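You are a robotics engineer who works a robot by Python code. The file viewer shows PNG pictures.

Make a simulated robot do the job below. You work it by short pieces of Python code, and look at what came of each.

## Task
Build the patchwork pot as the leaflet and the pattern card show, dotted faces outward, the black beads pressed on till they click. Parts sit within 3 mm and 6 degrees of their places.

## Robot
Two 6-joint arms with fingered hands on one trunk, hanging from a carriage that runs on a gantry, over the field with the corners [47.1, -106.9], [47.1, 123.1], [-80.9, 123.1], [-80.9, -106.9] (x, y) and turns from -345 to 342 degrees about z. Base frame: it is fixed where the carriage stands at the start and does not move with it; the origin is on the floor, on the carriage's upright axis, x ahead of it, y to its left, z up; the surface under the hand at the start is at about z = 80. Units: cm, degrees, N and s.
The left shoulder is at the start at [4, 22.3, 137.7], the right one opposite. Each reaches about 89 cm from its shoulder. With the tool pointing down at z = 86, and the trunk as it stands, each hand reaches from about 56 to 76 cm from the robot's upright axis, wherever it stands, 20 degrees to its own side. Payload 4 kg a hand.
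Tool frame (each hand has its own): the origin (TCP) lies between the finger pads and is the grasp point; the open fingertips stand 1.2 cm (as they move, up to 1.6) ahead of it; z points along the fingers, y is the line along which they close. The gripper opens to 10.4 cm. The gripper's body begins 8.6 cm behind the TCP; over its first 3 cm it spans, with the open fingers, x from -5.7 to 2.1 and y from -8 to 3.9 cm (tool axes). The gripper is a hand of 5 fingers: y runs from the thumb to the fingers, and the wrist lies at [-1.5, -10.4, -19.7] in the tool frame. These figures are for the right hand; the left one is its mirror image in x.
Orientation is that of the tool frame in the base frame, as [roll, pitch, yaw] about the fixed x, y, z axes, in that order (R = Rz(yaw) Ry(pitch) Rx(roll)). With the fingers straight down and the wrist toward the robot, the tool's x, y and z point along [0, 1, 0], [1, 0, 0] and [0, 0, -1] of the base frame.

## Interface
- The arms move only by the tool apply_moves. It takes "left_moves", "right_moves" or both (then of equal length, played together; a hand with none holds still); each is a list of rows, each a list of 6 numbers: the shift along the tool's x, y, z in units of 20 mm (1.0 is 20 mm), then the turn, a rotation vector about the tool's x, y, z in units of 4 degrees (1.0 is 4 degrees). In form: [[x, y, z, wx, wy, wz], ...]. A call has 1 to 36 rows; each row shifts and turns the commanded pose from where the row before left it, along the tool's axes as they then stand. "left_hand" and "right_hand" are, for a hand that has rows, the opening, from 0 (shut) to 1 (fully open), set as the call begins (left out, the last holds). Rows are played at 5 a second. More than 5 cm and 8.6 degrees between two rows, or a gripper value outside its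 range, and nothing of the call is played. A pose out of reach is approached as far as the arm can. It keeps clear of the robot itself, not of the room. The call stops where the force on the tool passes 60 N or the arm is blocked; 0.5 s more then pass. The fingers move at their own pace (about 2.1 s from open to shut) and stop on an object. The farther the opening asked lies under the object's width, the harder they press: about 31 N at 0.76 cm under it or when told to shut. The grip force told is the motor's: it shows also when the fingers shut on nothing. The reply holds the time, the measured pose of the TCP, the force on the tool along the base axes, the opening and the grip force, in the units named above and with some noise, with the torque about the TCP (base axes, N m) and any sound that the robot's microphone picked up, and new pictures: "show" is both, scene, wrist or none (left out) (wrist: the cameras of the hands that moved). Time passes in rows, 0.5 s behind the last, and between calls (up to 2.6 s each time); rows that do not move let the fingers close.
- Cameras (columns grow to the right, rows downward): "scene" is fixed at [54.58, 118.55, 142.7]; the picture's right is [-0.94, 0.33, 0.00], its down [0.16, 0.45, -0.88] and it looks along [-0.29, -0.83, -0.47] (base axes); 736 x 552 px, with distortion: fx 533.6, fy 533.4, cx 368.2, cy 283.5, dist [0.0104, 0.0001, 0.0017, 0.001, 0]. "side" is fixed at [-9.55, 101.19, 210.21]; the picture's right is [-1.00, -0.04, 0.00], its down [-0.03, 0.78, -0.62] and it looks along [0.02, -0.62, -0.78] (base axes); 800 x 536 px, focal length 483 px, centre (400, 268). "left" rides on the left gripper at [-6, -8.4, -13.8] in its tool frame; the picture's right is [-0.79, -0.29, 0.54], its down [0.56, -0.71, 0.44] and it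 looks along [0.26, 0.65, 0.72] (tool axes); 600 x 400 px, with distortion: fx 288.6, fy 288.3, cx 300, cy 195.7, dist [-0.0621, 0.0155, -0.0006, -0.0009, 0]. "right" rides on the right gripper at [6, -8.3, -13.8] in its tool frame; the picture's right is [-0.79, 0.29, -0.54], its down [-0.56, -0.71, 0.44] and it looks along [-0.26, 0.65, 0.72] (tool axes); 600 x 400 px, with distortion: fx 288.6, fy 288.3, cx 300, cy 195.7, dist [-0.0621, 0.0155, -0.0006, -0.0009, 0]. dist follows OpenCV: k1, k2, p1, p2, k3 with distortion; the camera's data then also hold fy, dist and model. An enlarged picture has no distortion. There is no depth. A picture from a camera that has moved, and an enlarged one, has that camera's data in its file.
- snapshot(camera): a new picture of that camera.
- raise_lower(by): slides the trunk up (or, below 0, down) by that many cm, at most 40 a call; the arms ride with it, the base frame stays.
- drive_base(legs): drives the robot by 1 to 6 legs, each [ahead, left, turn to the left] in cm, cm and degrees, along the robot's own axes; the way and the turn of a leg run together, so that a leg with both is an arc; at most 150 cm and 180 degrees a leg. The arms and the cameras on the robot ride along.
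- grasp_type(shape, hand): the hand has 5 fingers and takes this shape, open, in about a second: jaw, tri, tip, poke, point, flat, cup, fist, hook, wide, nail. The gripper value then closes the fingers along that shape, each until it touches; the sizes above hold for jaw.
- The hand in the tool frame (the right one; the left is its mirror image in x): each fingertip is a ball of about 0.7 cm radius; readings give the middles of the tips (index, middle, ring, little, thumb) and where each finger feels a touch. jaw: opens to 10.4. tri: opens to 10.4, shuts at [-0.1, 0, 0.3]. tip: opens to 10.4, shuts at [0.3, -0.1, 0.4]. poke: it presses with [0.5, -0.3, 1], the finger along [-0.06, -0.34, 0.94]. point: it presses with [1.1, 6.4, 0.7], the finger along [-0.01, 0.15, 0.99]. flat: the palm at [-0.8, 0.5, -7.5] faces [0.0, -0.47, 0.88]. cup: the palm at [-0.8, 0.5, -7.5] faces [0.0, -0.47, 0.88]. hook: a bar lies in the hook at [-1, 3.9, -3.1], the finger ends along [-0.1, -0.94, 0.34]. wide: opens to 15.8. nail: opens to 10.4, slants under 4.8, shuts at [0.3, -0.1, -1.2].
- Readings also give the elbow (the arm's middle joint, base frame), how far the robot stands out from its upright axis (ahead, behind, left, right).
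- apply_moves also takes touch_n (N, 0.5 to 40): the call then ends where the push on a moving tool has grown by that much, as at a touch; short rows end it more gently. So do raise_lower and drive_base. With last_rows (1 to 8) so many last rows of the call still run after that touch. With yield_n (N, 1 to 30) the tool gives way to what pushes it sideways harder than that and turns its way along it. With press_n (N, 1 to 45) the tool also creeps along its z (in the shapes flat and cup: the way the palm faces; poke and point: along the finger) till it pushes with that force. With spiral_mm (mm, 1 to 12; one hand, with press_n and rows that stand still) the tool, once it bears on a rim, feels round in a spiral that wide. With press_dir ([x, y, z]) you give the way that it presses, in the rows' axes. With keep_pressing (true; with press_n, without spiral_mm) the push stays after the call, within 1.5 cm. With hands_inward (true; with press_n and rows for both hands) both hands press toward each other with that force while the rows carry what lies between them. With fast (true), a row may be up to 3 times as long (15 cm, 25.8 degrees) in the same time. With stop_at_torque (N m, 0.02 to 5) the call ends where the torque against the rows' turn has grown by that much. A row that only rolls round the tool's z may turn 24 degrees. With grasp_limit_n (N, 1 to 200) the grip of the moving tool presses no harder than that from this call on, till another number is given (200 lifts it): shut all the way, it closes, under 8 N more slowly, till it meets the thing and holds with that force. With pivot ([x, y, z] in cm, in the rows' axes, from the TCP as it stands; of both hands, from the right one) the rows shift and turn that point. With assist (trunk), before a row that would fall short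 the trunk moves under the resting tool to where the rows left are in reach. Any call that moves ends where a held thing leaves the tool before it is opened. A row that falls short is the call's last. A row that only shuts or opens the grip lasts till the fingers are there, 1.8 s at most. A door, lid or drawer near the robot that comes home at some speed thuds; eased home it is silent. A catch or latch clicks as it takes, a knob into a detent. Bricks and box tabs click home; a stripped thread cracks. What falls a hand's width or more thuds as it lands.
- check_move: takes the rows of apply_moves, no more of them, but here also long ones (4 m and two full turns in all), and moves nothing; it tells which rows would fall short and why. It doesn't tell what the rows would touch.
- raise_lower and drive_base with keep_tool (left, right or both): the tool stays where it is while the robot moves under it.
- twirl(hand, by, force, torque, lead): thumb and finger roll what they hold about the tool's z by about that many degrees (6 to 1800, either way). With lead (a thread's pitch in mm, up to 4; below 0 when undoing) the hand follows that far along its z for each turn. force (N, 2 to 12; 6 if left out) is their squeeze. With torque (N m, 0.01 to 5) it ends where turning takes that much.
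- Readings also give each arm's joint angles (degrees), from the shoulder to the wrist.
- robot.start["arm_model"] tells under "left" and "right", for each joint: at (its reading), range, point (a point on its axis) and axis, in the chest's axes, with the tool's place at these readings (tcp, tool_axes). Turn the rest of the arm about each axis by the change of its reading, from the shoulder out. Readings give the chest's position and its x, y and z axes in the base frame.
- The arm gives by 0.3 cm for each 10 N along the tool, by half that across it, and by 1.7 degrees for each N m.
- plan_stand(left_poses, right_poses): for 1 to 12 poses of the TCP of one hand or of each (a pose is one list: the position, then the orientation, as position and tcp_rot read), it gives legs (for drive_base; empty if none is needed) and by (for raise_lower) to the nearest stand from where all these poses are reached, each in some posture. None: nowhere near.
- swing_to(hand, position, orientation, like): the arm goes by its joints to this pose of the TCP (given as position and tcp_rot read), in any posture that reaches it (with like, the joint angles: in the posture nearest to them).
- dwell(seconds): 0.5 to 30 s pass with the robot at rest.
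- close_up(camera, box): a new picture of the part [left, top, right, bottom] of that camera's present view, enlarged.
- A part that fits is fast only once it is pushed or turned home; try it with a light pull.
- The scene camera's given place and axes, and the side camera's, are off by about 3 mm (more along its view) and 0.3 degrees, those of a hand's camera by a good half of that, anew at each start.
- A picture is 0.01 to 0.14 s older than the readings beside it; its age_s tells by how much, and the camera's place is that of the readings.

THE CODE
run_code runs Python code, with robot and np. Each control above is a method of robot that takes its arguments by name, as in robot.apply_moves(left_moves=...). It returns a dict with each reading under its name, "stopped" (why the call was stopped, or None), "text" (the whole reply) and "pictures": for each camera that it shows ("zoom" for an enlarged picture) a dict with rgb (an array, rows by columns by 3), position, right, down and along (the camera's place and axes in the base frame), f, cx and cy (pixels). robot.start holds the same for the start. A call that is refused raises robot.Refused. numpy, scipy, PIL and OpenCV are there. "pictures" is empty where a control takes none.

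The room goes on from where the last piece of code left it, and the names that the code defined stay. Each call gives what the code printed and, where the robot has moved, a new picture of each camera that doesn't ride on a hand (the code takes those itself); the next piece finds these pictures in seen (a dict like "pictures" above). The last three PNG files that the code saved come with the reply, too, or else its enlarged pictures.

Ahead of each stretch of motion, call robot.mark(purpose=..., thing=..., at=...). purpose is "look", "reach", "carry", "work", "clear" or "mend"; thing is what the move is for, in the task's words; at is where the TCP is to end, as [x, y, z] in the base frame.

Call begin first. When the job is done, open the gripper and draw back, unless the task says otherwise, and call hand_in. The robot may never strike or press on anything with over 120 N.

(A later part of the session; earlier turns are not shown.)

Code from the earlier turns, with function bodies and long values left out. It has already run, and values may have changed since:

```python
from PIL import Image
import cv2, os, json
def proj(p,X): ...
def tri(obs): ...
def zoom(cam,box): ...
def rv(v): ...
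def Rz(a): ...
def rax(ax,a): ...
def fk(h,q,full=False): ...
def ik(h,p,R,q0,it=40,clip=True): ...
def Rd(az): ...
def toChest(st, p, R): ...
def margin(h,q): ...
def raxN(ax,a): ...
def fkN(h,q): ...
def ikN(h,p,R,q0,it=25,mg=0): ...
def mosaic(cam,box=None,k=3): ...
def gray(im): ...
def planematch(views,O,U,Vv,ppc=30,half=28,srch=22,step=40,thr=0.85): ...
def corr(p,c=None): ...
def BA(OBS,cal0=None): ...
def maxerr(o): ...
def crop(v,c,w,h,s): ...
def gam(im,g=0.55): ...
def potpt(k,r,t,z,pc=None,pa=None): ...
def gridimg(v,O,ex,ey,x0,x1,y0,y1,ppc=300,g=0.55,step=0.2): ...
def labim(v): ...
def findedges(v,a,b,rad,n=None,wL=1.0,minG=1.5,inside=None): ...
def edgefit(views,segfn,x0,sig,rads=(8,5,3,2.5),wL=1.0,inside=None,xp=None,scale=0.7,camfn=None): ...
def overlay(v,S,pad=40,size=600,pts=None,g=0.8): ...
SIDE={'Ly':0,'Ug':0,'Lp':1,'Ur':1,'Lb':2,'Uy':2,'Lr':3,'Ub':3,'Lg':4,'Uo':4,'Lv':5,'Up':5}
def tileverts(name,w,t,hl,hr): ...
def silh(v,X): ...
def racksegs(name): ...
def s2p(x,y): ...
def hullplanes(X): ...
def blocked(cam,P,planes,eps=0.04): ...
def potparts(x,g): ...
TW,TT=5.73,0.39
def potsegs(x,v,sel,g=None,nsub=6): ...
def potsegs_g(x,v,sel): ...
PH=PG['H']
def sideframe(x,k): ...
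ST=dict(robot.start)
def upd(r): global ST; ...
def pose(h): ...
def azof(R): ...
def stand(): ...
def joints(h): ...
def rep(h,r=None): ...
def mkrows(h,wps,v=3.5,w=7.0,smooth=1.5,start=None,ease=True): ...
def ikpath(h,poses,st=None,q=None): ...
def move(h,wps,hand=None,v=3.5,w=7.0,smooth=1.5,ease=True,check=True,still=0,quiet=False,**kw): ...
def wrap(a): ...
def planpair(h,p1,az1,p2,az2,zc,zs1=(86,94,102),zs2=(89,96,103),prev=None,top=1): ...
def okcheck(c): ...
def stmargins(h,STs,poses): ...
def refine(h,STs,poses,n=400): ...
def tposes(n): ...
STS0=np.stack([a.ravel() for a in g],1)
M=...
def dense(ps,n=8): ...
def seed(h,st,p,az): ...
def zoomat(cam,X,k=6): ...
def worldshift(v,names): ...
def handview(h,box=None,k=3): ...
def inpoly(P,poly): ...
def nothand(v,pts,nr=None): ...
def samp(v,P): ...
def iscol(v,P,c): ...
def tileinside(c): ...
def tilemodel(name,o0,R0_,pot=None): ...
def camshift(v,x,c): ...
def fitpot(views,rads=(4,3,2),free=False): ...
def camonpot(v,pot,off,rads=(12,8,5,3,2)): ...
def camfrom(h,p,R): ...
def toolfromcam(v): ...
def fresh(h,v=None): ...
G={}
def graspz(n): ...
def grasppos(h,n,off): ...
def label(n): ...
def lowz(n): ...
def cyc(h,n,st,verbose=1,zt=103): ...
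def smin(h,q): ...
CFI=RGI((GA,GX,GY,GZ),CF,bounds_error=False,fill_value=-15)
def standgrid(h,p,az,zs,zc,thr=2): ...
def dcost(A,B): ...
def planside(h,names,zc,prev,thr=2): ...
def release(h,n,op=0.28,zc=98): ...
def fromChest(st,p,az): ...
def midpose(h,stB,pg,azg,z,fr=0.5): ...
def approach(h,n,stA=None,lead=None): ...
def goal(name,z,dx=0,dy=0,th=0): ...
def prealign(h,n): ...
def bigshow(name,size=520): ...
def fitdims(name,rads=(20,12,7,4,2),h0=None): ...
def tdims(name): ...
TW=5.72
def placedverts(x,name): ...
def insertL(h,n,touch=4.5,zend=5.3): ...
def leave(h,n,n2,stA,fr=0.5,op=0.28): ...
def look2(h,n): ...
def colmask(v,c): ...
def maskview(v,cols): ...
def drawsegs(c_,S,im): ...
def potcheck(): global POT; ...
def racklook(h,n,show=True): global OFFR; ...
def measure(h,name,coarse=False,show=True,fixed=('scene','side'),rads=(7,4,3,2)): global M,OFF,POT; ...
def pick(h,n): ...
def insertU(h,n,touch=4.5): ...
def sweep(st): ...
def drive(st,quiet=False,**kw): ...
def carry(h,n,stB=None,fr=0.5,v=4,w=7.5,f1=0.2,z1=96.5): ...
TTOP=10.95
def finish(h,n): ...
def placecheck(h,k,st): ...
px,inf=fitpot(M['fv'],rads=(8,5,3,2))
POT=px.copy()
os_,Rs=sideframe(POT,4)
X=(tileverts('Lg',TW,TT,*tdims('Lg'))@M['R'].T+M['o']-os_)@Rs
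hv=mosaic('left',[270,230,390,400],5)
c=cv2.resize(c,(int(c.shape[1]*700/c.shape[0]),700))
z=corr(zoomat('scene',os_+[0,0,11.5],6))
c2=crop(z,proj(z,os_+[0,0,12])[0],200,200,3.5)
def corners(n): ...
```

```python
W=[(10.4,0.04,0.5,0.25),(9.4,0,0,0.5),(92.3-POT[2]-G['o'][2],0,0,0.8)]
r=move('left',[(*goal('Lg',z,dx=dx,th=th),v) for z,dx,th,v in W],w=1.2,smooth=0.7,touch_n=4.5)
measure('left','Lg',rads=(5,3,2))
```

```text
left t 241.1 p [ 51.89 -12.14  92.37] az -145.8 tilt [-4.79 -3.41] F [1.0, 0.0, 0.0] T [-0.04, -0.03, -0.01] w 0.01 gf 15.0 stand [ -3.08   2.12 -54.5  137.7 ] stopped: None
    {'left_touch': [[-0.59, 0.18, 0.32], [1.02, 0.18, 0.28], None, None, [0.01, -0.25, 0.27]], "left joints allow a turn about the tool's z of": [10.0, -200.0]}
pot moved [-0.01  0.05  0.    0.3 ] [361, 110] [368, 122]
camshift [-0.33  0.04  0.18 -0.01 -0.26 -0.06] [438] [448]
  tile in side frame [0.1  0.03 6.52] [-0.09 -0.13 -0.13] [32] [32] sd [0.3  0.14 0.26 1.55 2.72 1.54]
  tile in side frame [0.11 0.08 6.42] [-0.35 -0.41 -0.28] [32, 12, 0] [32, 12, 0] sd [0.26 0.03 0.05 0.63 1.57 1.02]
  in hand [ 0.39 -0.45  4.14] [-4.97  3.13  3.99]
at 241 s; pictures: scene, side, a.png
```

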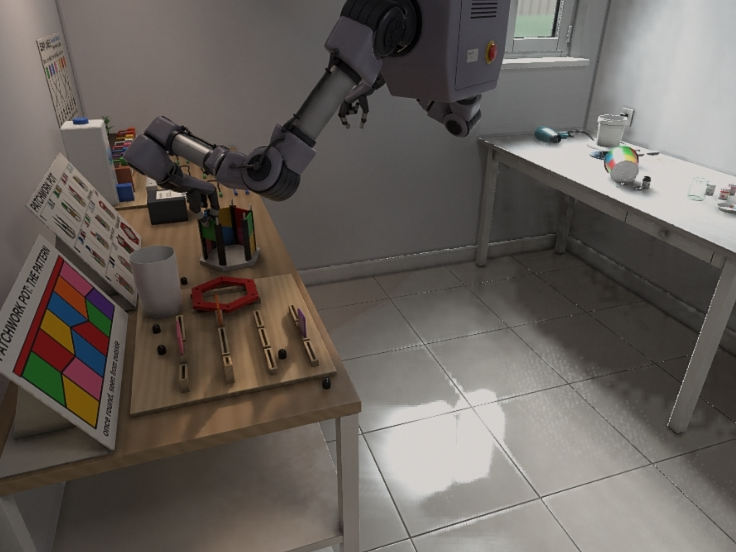

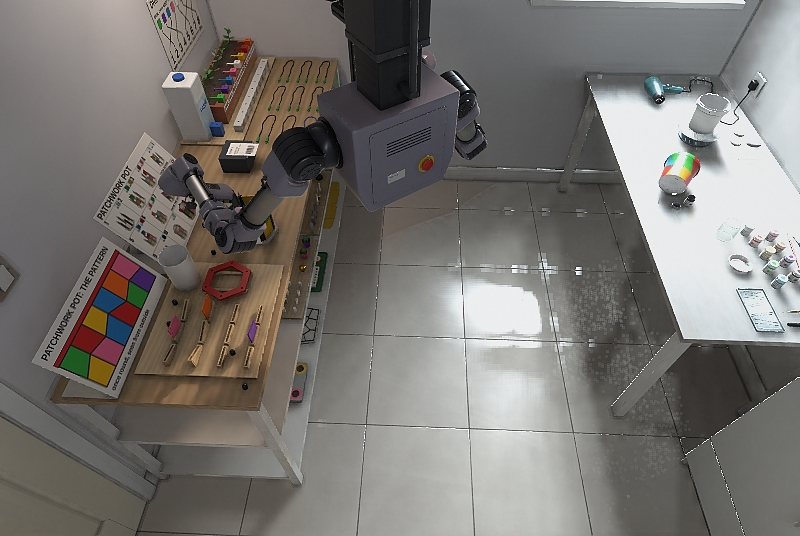

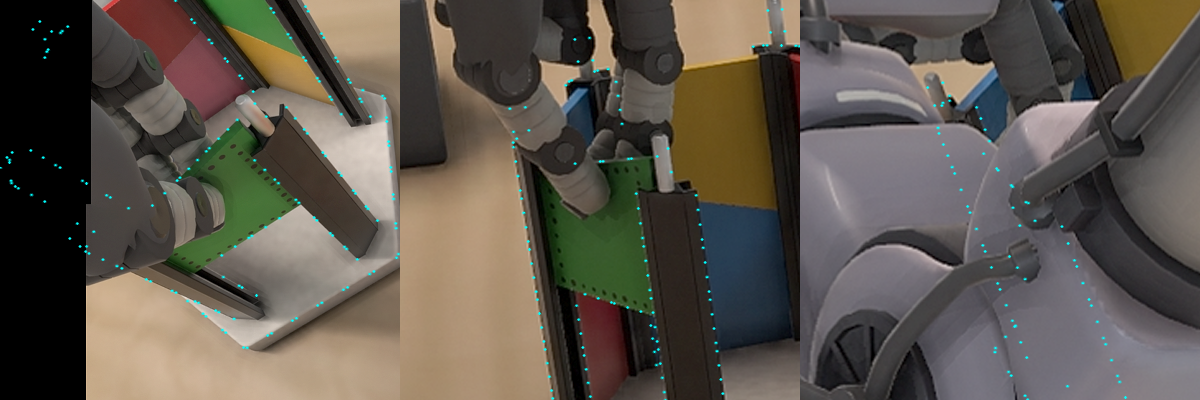

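```python
OFFR=np.array([-0.1,-0.05,-0.05])
leave('left','Lg','Uo',[-4,0,-25])
approach('left','Uo',[-4,0,-25])
look2('left','Uo')
```

```text
mid [ 54.5 -10.2  99.5] -87.70174474519615 -> [52.18 17.63 99.5 ] -58.20174474519616
left t 245.7 p [ 54.36 -10.26  99.61] az -87.6 tilt [-0.1 -0.3] F [0.3, 0.0, 0.5] T [0.01, 0.03, 0.03] w 2.81 gf 0.2 stand [ -3.07   2.13 -54.5  137.7 ] stopped: None
    {"left joints allow a turn about the tool's z of": [70.0, -130.0]}
drive -> [ -4.1   -0.07 -24.8  137.61] None 247.7
left t 250.5 p [53.27 20.24 91.33] az -0.2 tilt [ 0.1 -0.1] F [0.0, 0.1, -0.2] T [-0.03, 0.0, 0.01] w 2.81 gf 0.0 stand [ -4.11  -0.08 -24.7  137.61] stopped: None
    {"left joints allow a turn about the tool's z of": [130.0, -90.0]}
pot [ 47.41 -15.76  81.88   8.41] moved [-0.01  0.06  0.    0.21] [234, 272] [256, 287]
rack offset [-0.01 -0.06  0.   -0.02 -0.01 -0.01] [34] [34] sd [0.04 0.02 0.07] [31, 31, 31, 31, 31]
at 251 s; pictures: scene, side, a.png
```

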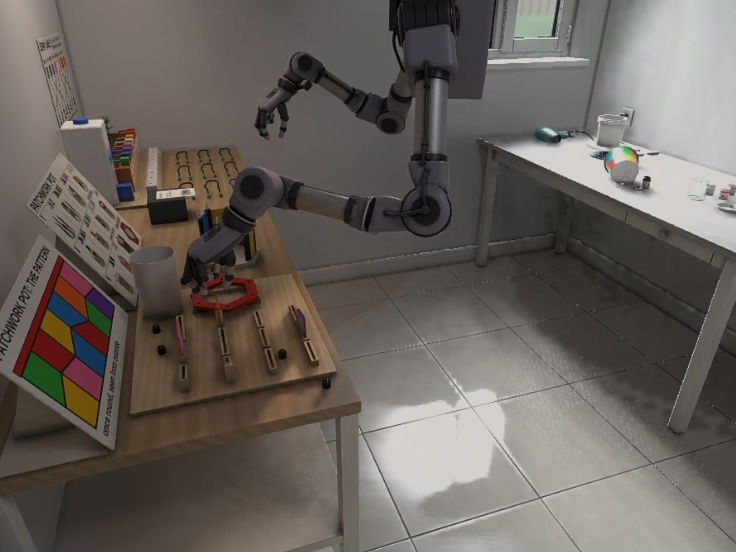

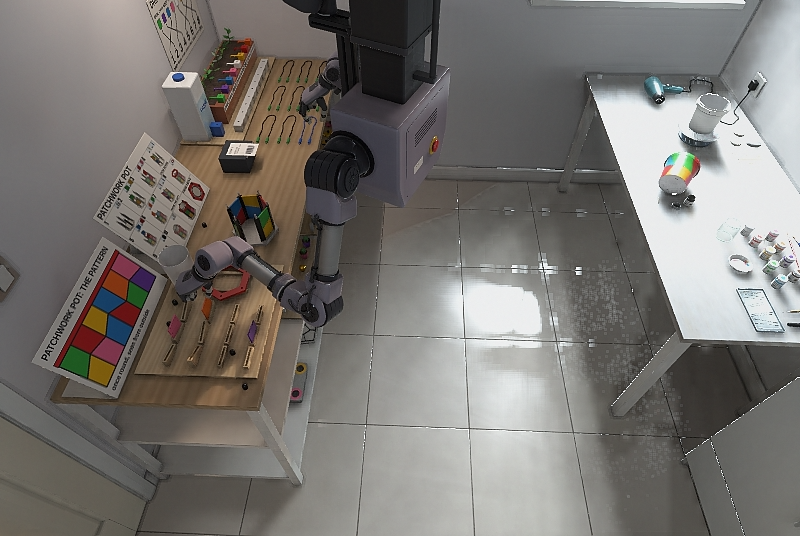

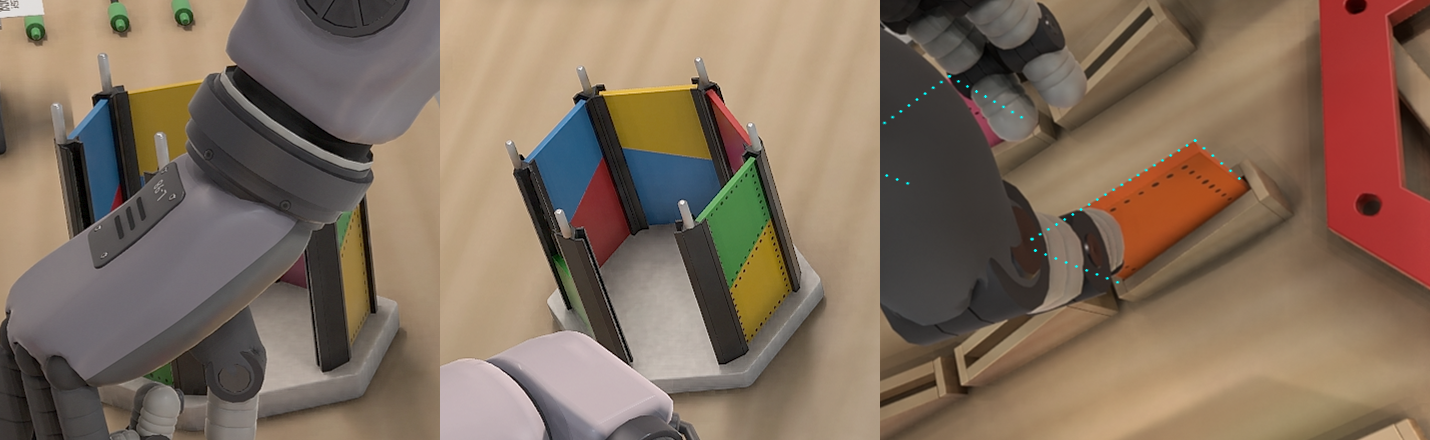

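```python
POT[:4]=[47.41,-15.76,81.88,8.41];OFF=np.array([0.35,-0.1,-0.2])
pick('left','Uo')
carry('left','Uo',[-3,2,-55])
measure('left','Uo',coarse=True);corners('Uo')
```

```text
left t 253.5 p [53.19 20.54 87.64] az 0.4 tilt [-0.   0.3] F [0.0, -0.5, 0.1] T [-0.01, -0.02, -0.01] w 0.0 gf 15.0 stand [ -4.11  -0.08 -24.7  137.61] stopped: None
    {'left_mean force': [-0.16, -0.16, 0.02], 'left_touch': [[-0.59, 0.01, 0.47], [1.02, 0.03, 0.3], None, None, [-0.03, -0.38, 0.28]], 'right_mean force': [0.07, -0.21, -0.15], "left joints allow a turn about the tool's z of": [140.0, -110.0]}
mid [ 51.92  17.86 103.64] -55.444999999999986 -> [ 54.43 -10.77 103.64] -85.74499999999999
drive -> [ -2.92   1.96 -54.8  137.78] None 258.7
left t 261.8 p [ 51.91 -12.38 100.94] az -141.7 tilt [ 0.1 -0.1] F [0.1, 0.2, -0.2] T [-0.02, 0.01, 0.03] w 0.0 gf 14.9 stand [ -2.92   1.95 -54.8  137.78] stopped: None
    {'left_touch': [[-0.6, -0.01, 0.4], [0.96, 0.13, 0.32], None, None, [0.0, -0.41, 0.28]], "left joints allow a turn about the tool's z of": [10.0, -180.0]}
pot moved [-0.   -0.01  0.    0.08] [355, 147] [379, 172]
camshift [-0.39  0.25  0.17 -0.19 -0.15  0.03] [330] [334]
  tile in side frame [-0.28  0.18 19.83] [-6.2  -0.32 -3.05] [91] [91] sd [0.02 0.04 0.07 0.23 0.18 0.21]
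  tile in side frame [-0.27  0.12 19.84] [-5.6  -0.22 -2.97] [85, 66, 27] [91, 66, 29] sd [0.01 0.02 0.02 0.19 0.18 0.16]
  in hand [ 0.16 -0.24 -0.74] [-5.43 -0.05 -2.94]
bottom corners L,R [[-3.11, -0.39, 13.17], [2.6, -0.53, 14.77]]
at 262 s; pictures: scene, side, a.png
```

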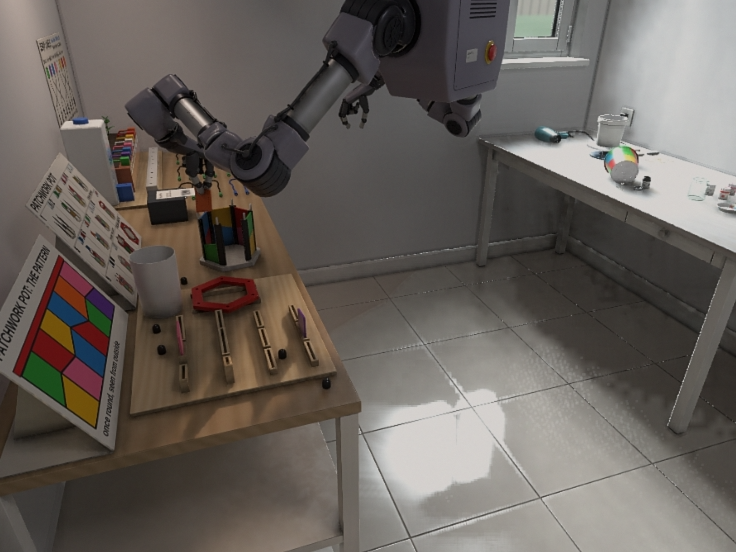

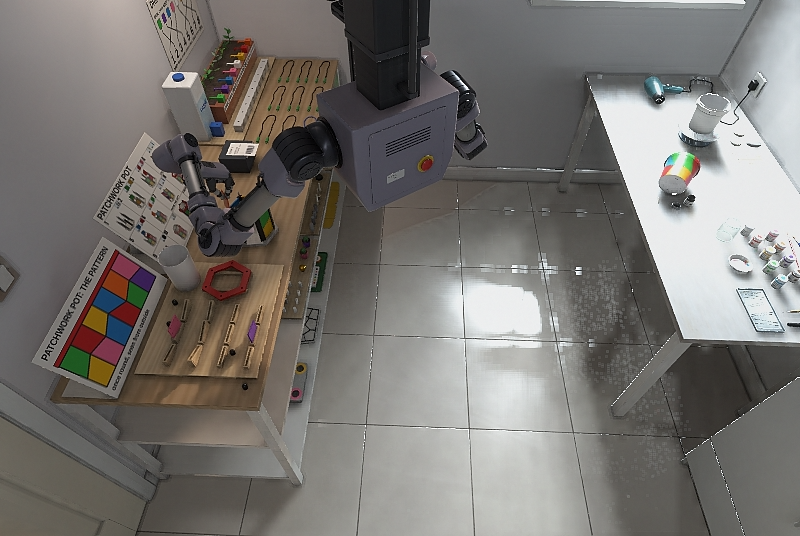

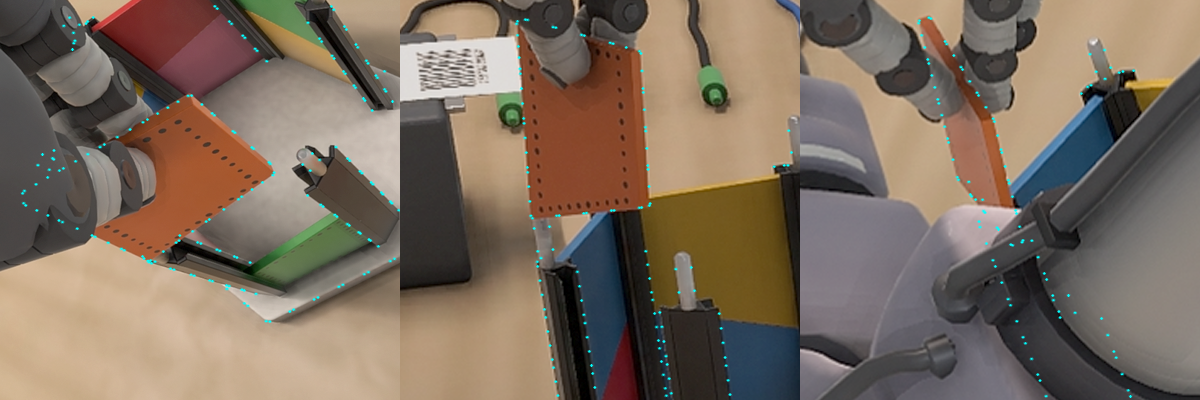

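```python
def prealign(h,n):
    if n[0]=='U':
        hl,hr=tdims(n);s=-1 if hl>hr else 1;z=PH+max(hl,hr)+0.35;th=0;dx=-s*0.1
    else:
        s=-1 if h=='right' else 1;z=PH+0.224+0.3;th=s*4.5;dx=-s*0.08
    z1=max(z+0.8,M['rel'][2]-0.35)
    return move(h,[goal(n,z1,dx=dx,th=th),goal(n,z,dx=dx,th=th)],v=0.5,w=2.2,smooth=1,touch_n=3)
def insertU(h,n,touch=4.5):
    hl,hr=tdims(n);s=-1 if hl>hr else 1;z1=PH+max(hl,hr);z2=PH+min(hl,hr)
    W=[(M['rel'][2]-0.1,-s*0.08,0.15),(z1-0.3,-s*0.08,0.3),(z2+0.45,s*0.1,0.15),(z2-0.5,s*0.1,0.25),(z2-1.5,0,0.5),(TTOP+0.7,0,0.8),(TTOP+0.05,0,0.35)]
    return move(h,[(*goal(n,z,dx=dx),v) for z,dx,v in W],w=2,smooth=0.8,touch_n=touch)
finish('left','Uo')
```

```text
left t 263.6 p [ 51.76 -12.16  99.41] az -138.7 tilt [-5.8  0. ] F [-1.0, -0.5, 0.0] T [-0.05, -0.03, 0.01] w 0.0 gf 15.0 stand [ -2.92   1.96 -54.8  137.78] stopped: None
    {'left_touch': [[-0.58, -0.03, 0.42], [0.98, 0.13, 0.44], None, None, [0.04, -0.46, 0.25]], "left joints allow a turn about the tool's z of": [20.0, -170.0]}
pot moved [-0.   -0.02  0.    0.08] [347, 142] [369, 160]
camshift [-0.43  0.23  0.17  0.   -0.13  0.15] [382] [387]
  tile in side frame [ 0.04  0.11 18.13] [-0.88 -0.6   0.09] [89] [89] sd [0.02 0.05 0.07 0.24 0.19 0.22]
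  tile in side frame [ 0.05  0.05 18.18] [-0.58 -0.66  0.07] [91, 66, 25] [91, 67, 27] sd [0.01 0.02 0.02 0.15 0.17 0.16]
  in hand [ 0.18 -0.19 -0.74] [-6.39 -0.87 -2.7 ]
left t 268.7 p [ 51.84 -12.14  92.16] az -138.8 tilt [-6.1  0.7] F [-2.2, -1.3, 0.4] T [0.0, -0.01, 0.01] w 0.0 gf 15.0 stand [ -2.94   1.95 -54.8  137.78] stopped: None
    {'left_touch': [[-0.63, 0.08, 0.41], [1.0, 0.17, 0.33], None, None, [-0.12, -0.5, 0.28]], "left joints allow a turn about the tool's z of": [30.0, -190.0]}
pot moved [ 0.   -0.03  0.    0.14] [316, 101] [339, 125]
camshift [-0.35  0.19  0.3  -0.   -0.21  0.1 ] [439] [443]
  tile in side frame [-0.02 -0.03 11.16] [-0.18 -0.19 -0.25] [30] [30] sd [0.3  0.19 0.23 1.03 2.78 1.62]
  tile in side frame [ 0.04 -0.03 11.08] [ 0.44 -0.35 -0.18] [22, 9, 3] [22, 9, 3] sd [0.23 0.05 0.06 0.52 1.71 1.13]
  in hand [ 0.12 -0.2  -0.66] [-5.67 -1.2  -2.92]
at 269 s; pictures: scene, side, a.png
```

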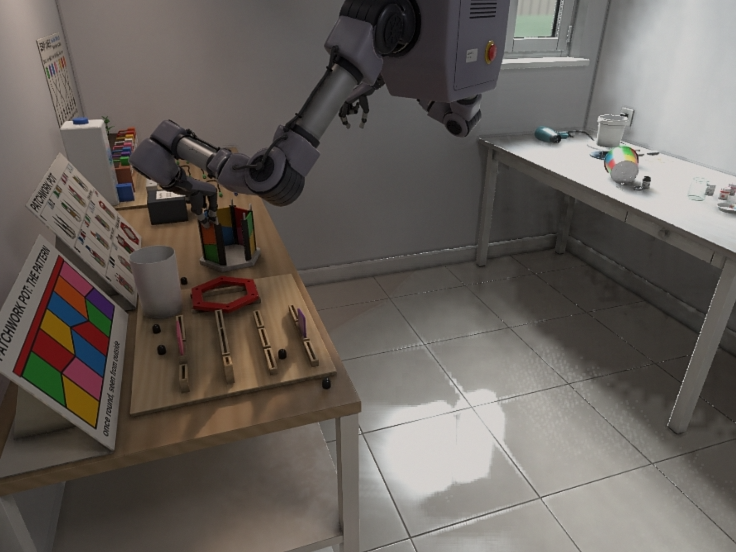

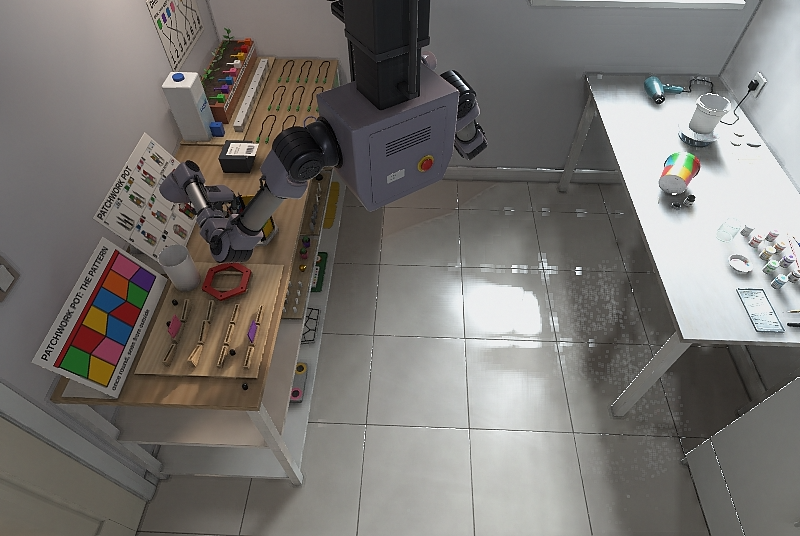

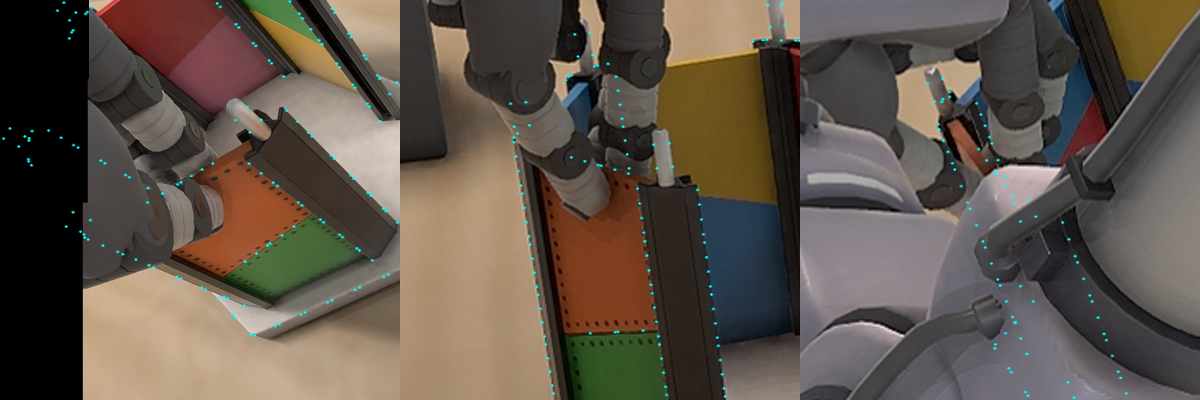

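```python
def comfort(h,STs,poses):
    s=1 if h=='left' else -1;c,sn=np.cos(np.radians(STs[:,2])),np.sin(np.radians(STs[:,2]));m=np.full(len(STs),99.)
    for p,az in poses:
        dx,dy=p[0]-STs[:,0],p[1]-STs[:,1];xr=c*dx+sn*dy;yr=-sn*dx+c*dy
        m=np.minimum(m,CFI(np.c_[-s*wrap(az-STs[:,2]),xr,-s*yr,p[2]-STs[:,3]]))
    return m
m=comfort('left',STS0,tposes('Lv')+tposes('Up'));i=np.argsort(-m)[:5];print(STS0[i],m[i])
st=STS0[i[0]]
for n in('Lv','Up'):cyc('left',n,st)
for o_ in placecheck('left',5,st[:3]):print(o_)
```

```text
[[-16.    10.   -30.   137.76]
 [-16.     8.   -30.   137.76]
 [-18.    12.   -35.   137.76]
 [-16.    14.   -35.   137.76]
 [-14.    16.   -35.   137.76]] [6.41 5.83 5.75 5.72 5.61]
Lv [-16.    10.   -30.   137.76] err 0.00 min [-20.  -6.  59.  -3. -95. -51.] max [ 41.  30. 126.  24. -60.  47.] pick [-19.  23. 109.  -3. -60.  45.] pot [ 41.  -6.  76.  22. -91. -43.] [ 38.  -5.  59.  24. -73. -51.] step 8.0
Up [-16.    10.   -30.   137.76] err 0.01 min [ 22.  -6.  56.   9. -91. -51.] max [ 41.  27.  91.  26. -49.  24.] pick [ 25.  24.  56.   9. -49.  22.] pot [ 41.  -6.  76.  22. -91. -43.] [ 38.  -5.  59.  24. -73. -51.] step 5.0
([41.0, -6.0, 77.0, 22.0, -92.0, -42.0], 0.01, 10.5)
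([39.0, -3.0, 73.0, 33.0, -87.0, -52.0], 0.0, 9.5)
([36.0, -4.0, 75.0, 30.0, -82.0, -56.0], 0.0, 10.0)
([38.0, -2.0, 60.0, 35.0, -76.0, -60.0], 0.0, 7.6)
([37.0, -6.0, 63.0, 21.0, -74.0, -46.0], 0.0, 8.9)
at 269 s; pictures: none, as the robot has not moved
```

```python
OFFR=np.array([-0.05,-0.05,-0.05])
leave('left','Uo','Lv',[-16,10,-30])
approach('left','Lv',[-16,10,-30])
look2('left','Lv')
```

```text
mid [52.78 -8.36 99.5 ] -81.82651822418214 -> [38.91 24.01 99.5 ] -57.02651822418215
left t 273.2 p [52.59 -8.32 99.77] az -81.8 tilt [-0.  -0.2] F [0.4, 0.5, -0.9] T [-0.02, -0.01, -0.01] w 2.94 gf 0.0 stand [ -2.91   1.96 -54.8  137.78] stopped: None
    {"left joints allow a turn about the tool's z of": [80.0, -120.0]}
drive -> [-15.99   9.84 -29.7  137.73] None 275.2
left t 278.0 p [37.76 27.94 89.39] az -0.0 tilt [0.  0.1] F [-0.1, 0.3, 0.2] T [0.03, 0.0, 0.0] w 2.94 gf 0.1 stand [-16.02   9.84 -29.7  137.73] stopped: None
    {"left joints allow a turn about the tool's z of": [140.0, -90.0]}
pot [ 47.41 -15.77  81.88   8.45] moved [-0.   -0.01  0.    0.04] [407, 294] [421, 314]
rack offset [-0.09 -0.09 -0.   -0.01 -0.    0.04] [28] [28] sd [0.04 0.02 0.07] [24, 24, 24, 24, 24]
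at 278 s; pictures: scene, side, a.png
```

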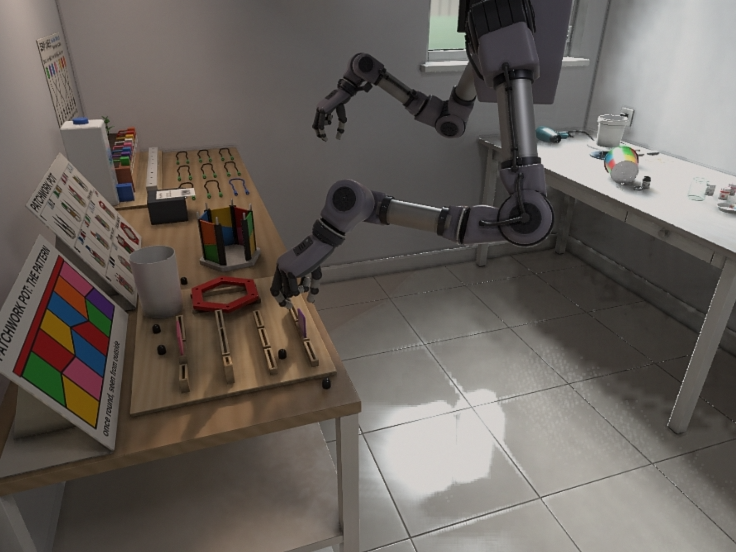

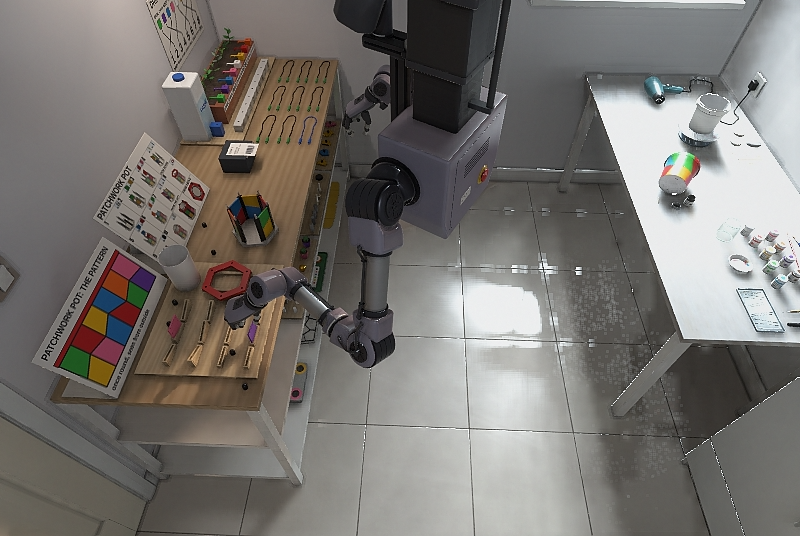

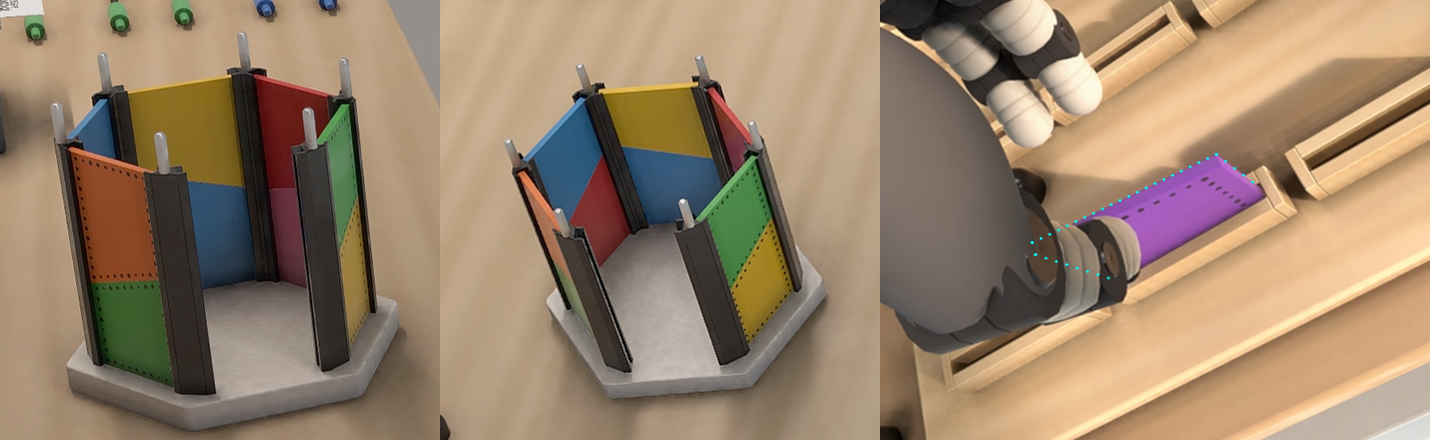

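```python
def insertL(h,n,touch=4.5,zend=5.3):
    s=-1 if h=='right' else 1
    W=[(M['rel'][2]-0.1,-s*.06,s*4.5,0.15),(11.17,-s*.06,s*4.5,0.2),(11.14,s*.10,s*4.0,0.06),(11.0,s*.10,s*3.0,0.07),(10.4,s*.08,0,0.22),(9.4,0,0,0.5),(zend,0,0,0.8)]
    return move(h,[(*goal(n,z,dx=dx,th=th),v) for z,dx,th,v in W],w=1.5,smooth=0.7,touch_n=touch)
OFF=np.array([0.1,-0.2,-0.2])
pick('left','Lv')
carry('left','Lv')
measure('left','Lv',coarse=True);corners('Lv')
```

```text
left t 281.1 p [37.77 27.95 86.3 ] az -0.1 tilt [-0.2 -0.3] F [-0.5, -0.8, 0.7] T [0.01, -0.01, 0.0] w 0.0 gf 14.9 stand [-16.     9.84 -29.7  137.73] stopped: None
    {'left_mean force': [0.1, -0.1, 0.03], 'left_touch': [[-0.59, 0.0, 0.43], [0.97, -0.03, 0.26], None, None, [0.07, -0.44, 0.22]], 'right_mean force': [0.13, 0.02, 0.23], "left joints allow a turn about the tool's z of": [150.0, -100.0]}
left t 285.5 p [ 46.71 -10.75  99.5 ] az -81.3 tilt [ 0.3 -0.1] F [0.6, 0.2, -0.4] T [0.0, 0.02, 0.0] w 0.0 gf 15.1 stand [-16.01   9.84 -29.7  137.73] stopped: None
    {'left_touch': [[-0.67, -0.01, 0.41], [0.97, -0.02, 0.31], None, None, [-0.01, -0.37, 0.29]], "left joints allow a turn about the tool's z of": [40.0, -40.0]}
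pot moved [ 0.    0.01  0.   -0.02] [325, 249] [343, 273]
camshift [-0.13 -0.05  0.21  0.09 -0.21  0.12] [305] [313]
  tile in side frame [-0.33 -0.16 13.26] [-6.24  1.56  0.96] [94] [94] sd [0.03 0.03 0.07 0.23 0.24 0.21]
  tile in side frame [-0.34 -0.15 13.24] [-6.28  1.52  0.99] [94, 75, 54] [94, 75, 63] sd [0.01 0.01 0.01 0.16 0.18 0.16]
  in hand [ 0.26 -0.77  4.51] [-5.89  1.67  0.82]
bottom corners L,R [[-3.2, -0.19, 13.31], [2.52, -0.1, 13.16]]
at 286 s; pictures: scene, side, a.png
```

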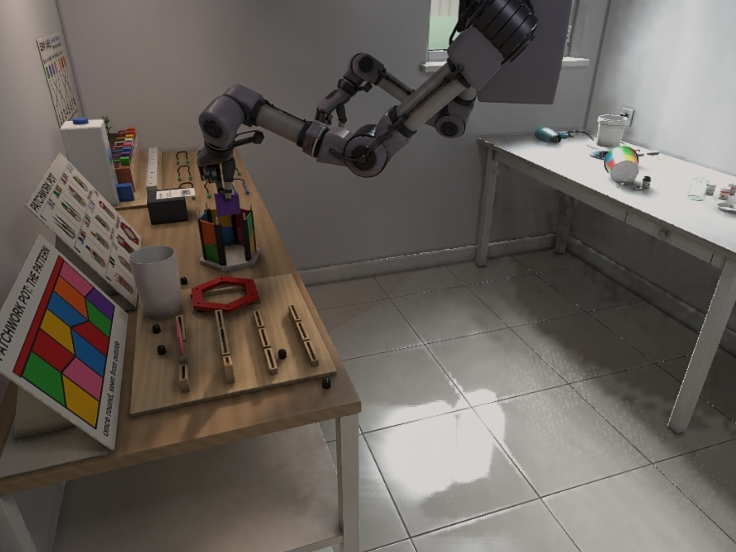

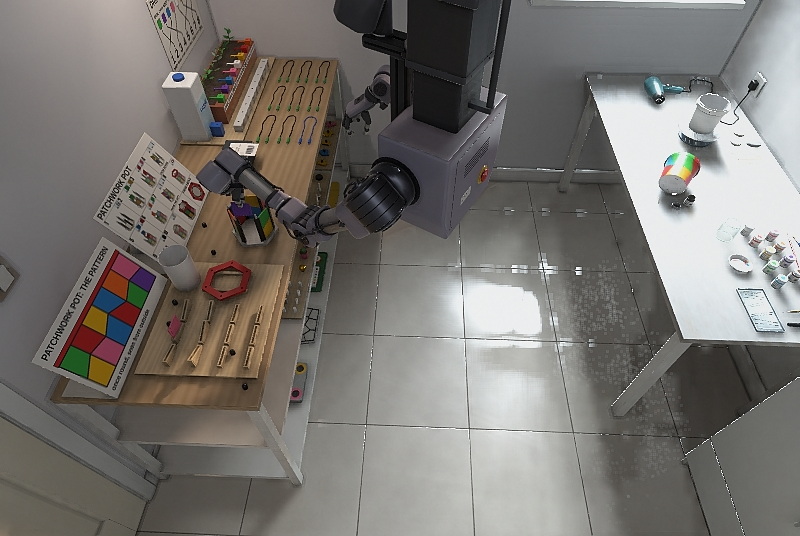

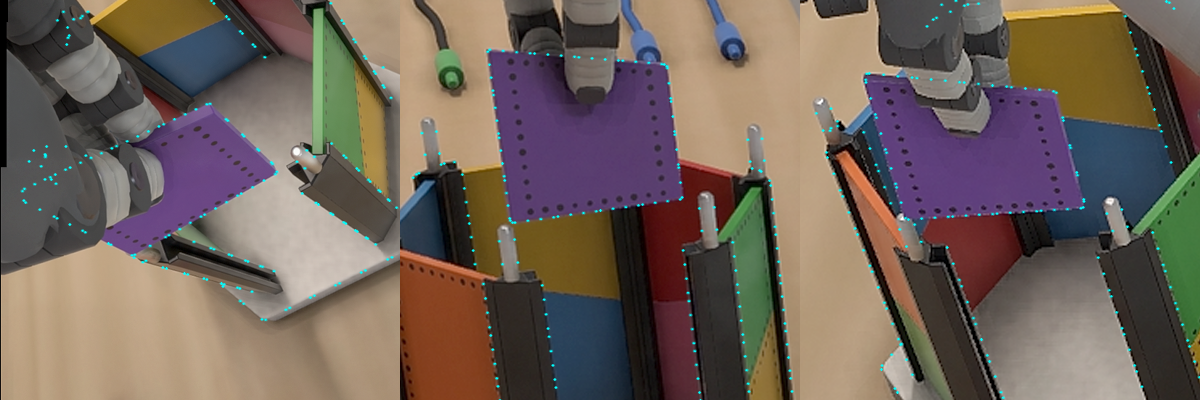

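```python
finish('left','Lv')
```

```text
left t 287.5 p [ 46.24 -10.22  98.01] az -82.6 tilt [-6.09  3.11] F [1.1, -0.3, 0.3] T [-0.01, 0.01, -0.04] w 0.0 gf 14.8 stand [-16.01   9.85 -29.7  137.73] stopped: None
    {'left_touch': [[-0.65, -0.08, 0.42], [1.01, 0.04, 0.23], None, None, [0.03, -0.32, 0.32]], "left joints allow a turn about the tool's z of": [50.0, -30.0]}
pot moved [-0.    0.01  0.   -0.04] [324, 226] [343, 253]
camshift [-0.13  0.09  1.25 -0.27 -0.29  0.11] [322] [338]
  tile in side frame [-0.16  0.02 12.85] [0.59 4.71 0.2 ] [89] [89] sd [0.03 0.04 0.09 0.27 0.31 0.24]
  tile in side frame [-0.11 -0.04 12.95] [ 0.87  4.43 -0.03] [90, 28, 25] [90, 28, 26] sd [0.01 0.02 0.04 0.18 0.22 0.19]
  in hand [ 0.2  -0.84  4.39] [-5.28  1.44  0.6 ]
left t 289.6 p [ 46.16 -10.56  97.33] az -82.6 tilt [-5.19  3.01] F [-0.2, 0.6, 1.2] T [0.02, 0.0, -0.04] w 0.0 gf 14.8 stand [-16.01   9.85 -29.7  137.73] stopped: stopped in row 8 (left hand): the force on the tool changed by as much as was asked; the commanded pose now lies on the row's line, as far along as the tool got
    {'left_touch': [[-0.59, -0.02, 0.39], [1.01, 0.02, 0.31], None, None, [-0.03, -0.36, 0.33]], "left joints allow a turn about the tool's z of": [50.0, -30.0], 'stopped in row 8 (left hand)': "the force on the tool changed by as much as was asked; the commanded pose now lies on the row's line, as far along as the tool got"}
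pot moved [ 0.    0.01  0.   -0.04] [322, 233] [341, 261]
camshift [-0.2   0.09  1.32 -0.03 -0.21  0.09] [319] [347]
  tile in side frame [-0.21  0.06 12.09] [-2.14  6.6  -0.31] [87] [87] sd [0.03 0.04 0.08 0.24 0.27 0.23]
  tile in side frame [-0.11 -0.03 12.27] [-1.65  6.03 -0.71] [81, 27, 19] [86, 27, 22] sd [0.02 0.02 0.04 0.19 0.24 0.2 ]
  in hand [ 0.3  -1.03  4.24] [-6.87  3.06 -0.18]
at 290 s; pictures: scene, side, a.png
```

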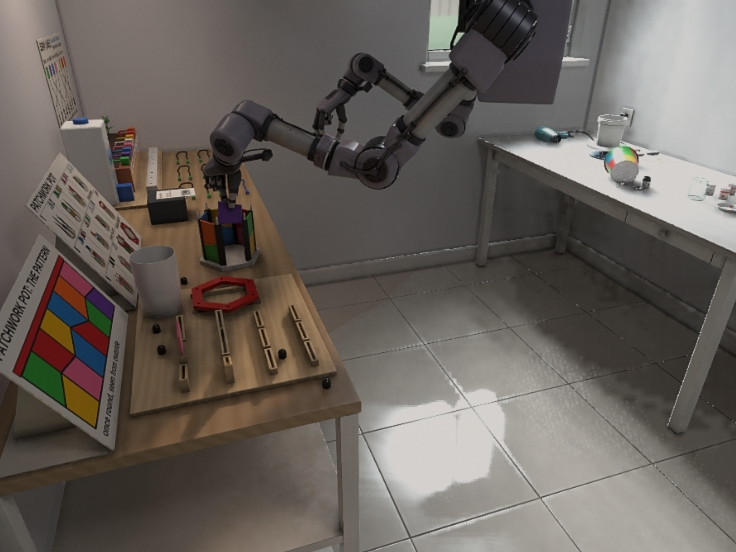

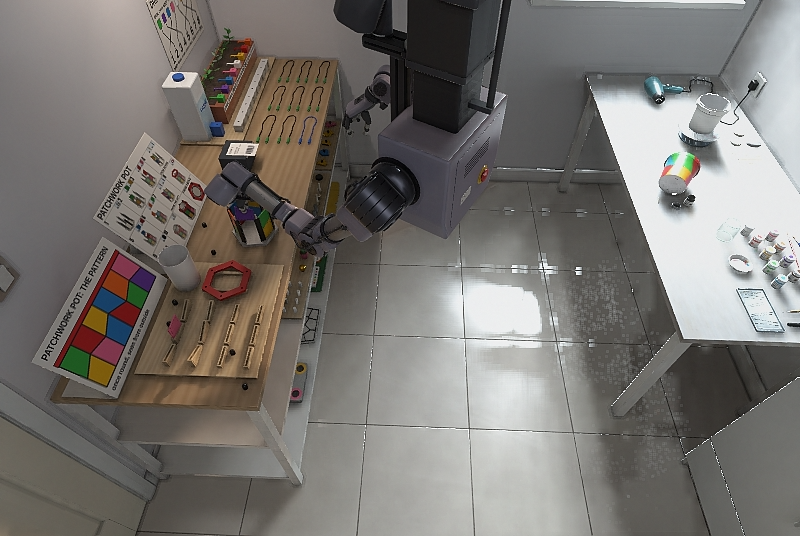

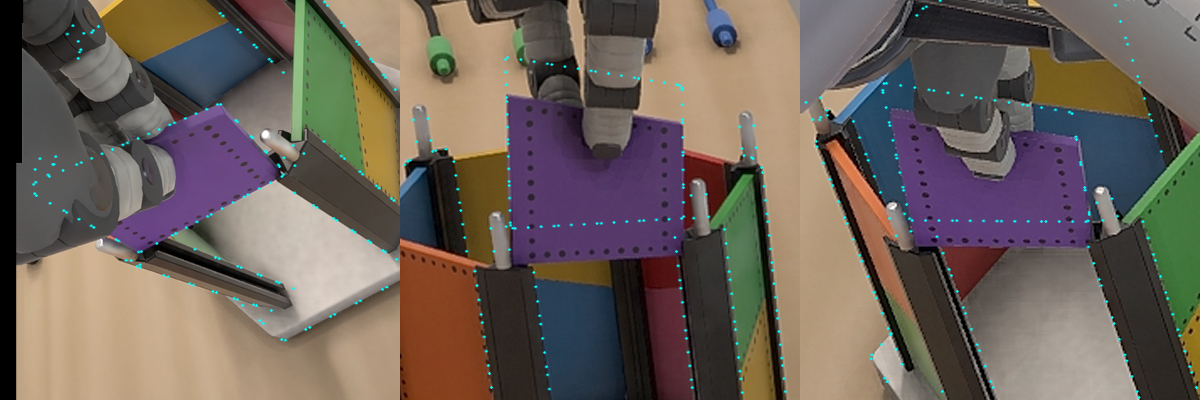

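```python
ZOFF={'left':0.22,'right':0.04}
def camonpot(v,pot,off,rads=(12,8,5,3,2)):
    labim(v);c=pot[:3]+[0,0,PH];x0=np.r_[-np.array(off),0,0,0];x0[2]=ZOFF[v['cam']]
    x,inf=edgefit([v],lambda x,vv,sel:potsegs(pot,vv,sel),x0,[.3,.3,.003,.3,.3,.4],rads=rads[:-1],inside=nothand,camfn=lambda x,vv:camshift(vv,x,c))
    x,inf=edgefit([v],lambda x,vv,sel:potsegs(pot,vv,sel),x,[.3,.3,.1,.3,.3,.4],rads=(5,3,2),inside=nothand,camfn=lambda x,vv:camshift(vv,x,c),xp=x0)
    return camshift(v,x,c),x,inf
OFF[2]=-0.22;G['o']=np.array([0.3,-0.85,4.45])
measure('left','Lv',coarse=True);corners('Lv')
```

```text
pot moved [ 0.    0.01  0.   -0.04] [317, 230] [337, 256]
camshift [-0.2   0.08  0.18  0.12 -0.17  0.08] [382] [398]
  tile in side frame [-0.24  0.08 10.93] [-2.41  6.74 -0.26] [71] [71] sd [0.05 0.06 0.12 0.4  0.49 0.39]
  tile in side frame [-0.23  0.08 10.93] [-2.4   6.61 -0.28] [70, 67, 38] [70, 67, 52] sd [0.01 0.01 0.02 0.21 0.22 0.23]
  in hand [ 0.41 -0.94  4.45] [-7.64  3.66  0.2 ]
bottom corners L,R [[-3.08, 0.1, 11.25], [2.61, 0.06, 10.6]]
at 290 s; pictures: a.png
```

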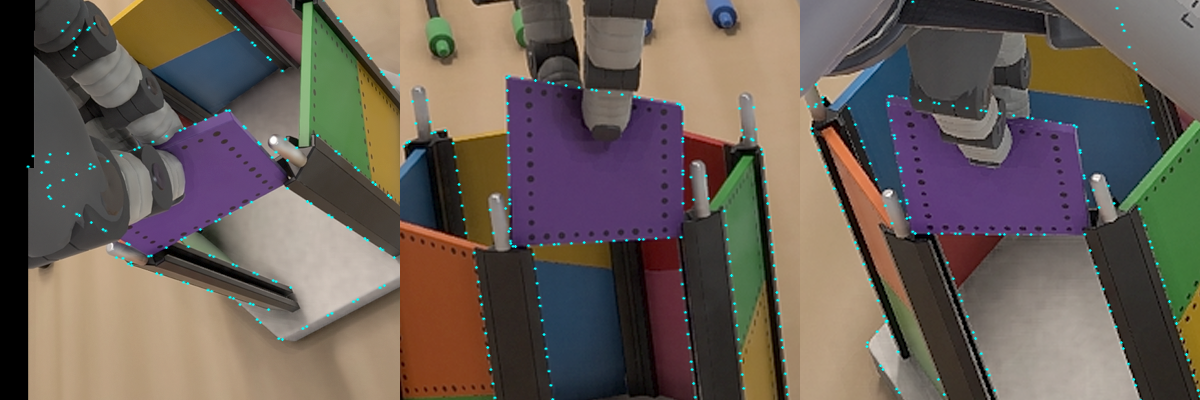

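```python
r=move('left',[(*goal('Lv',11.12,dx=0.07,th=4),0.12)],w=1.2,smooth=0.7,touch_n=4,still=1)
measure('left','Lv',rads=(8,5,3,2),show=False);corners('Lv')
assert M['rel'][0]>-0.02 and abs(M['rel'][1])<0.15 and ST['stopped'] is None
W=[(10.4,0.05,0.5,0.25),(9.4,0,0,0.5),(92.3-POT[2]-G['o'][2],0,0,0.8)]
r=move('left',[(*goal('Lv',z,dx=dx,th=th),v) for z,dx,th,v in W],w=1.2,smooth=0.7,touch_n=4.5)
measure('left','Lv',rads=(5,3,2))
```

```text
left t 291.1 p [ 46.26 -10.25  97.65] az -82.3 tilt [-7.8  0.5] F [-0.3, 0.3, -0.2] T [0.02, 0.03, -0.01] w 0.0 gf 14.6 stand [-16.01   9.85 -29.7  137.73] stopped: None
    {'left_touch': [[-0.62, 0.0, 0.48], [0.95, -0.01, 0.3], None, None, [-0.02, -0.42, 0.26]], "left joints allow a turn about the tool's z of": [50.0, -40.0]}
pot moved [ 0.    0.    0.   -0.06] [313, 201] [333, 234]
camshift [-0.11 -0.1   0.22  0.03 -0.2   0.17] [366] [386]
  tile in side frame [ 0.03  0.08 11.12] [1.2  3.6  0.95] [72] [72] sd [0.04 0.06 0.1  0.33 0.4  0.37]
  tile in side frame [ 0.04  0.07 11.13] [1.22 3.42 0.88] [72, 61, 43] [72, 61, 54] sd [0.01 0.01 0.02 0.21 0.23 0.23]
  in hand [ 0.34 -0.85  4.51] [-6.46  3.02  1.41]
bottom corners L,R [[-2.82, 0.03, 11.3], [2.89, 0.12, 10.96]]
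left t 294.1 p [ 46.39 -10.34  92.42] az -82.6 tilt [-6.59 -3.02] F [0.3, -1.6, -0.5] T [0.05, 0.0, 0.05] w 0.0 gf 15.3 stand [-16.     9.84 -29.7  137.73] stopped: None
    {'left_touch': [[-0.58, 0.04, 0.39], [0.99, -0.01, 0.3], None, None, [0.02, -0.39, 0.27]], "left joints allow a turn about the tool's z of": [30.0, -50.0]}
pot moved [ 0.    0.   -0.   -0.06] [298, 180] [320, 204]
camshift [-0.21 -0.06  0.26  0.13 -0.13  0.1 ] [423] [426]
  tile in side frame [0.08 0.03 6.06] [ 0.03 -0.01 -0.11] [24] [24] sd [0.3  0.14 0.26 4.   2.86 1.6 ]
  tile in side frame [-0.04  0.03  6.06] [0.71 0.34 0.11] [24, 18, 12] [24, 18, 13] sd [0.13 0.02 0.03 1.09 1.11 0.86]
  in hand [ 0.46 -0.77  4.48] [-5.81  3.43  1.23]
at 294 s; pictures: scene, side, a.png
```

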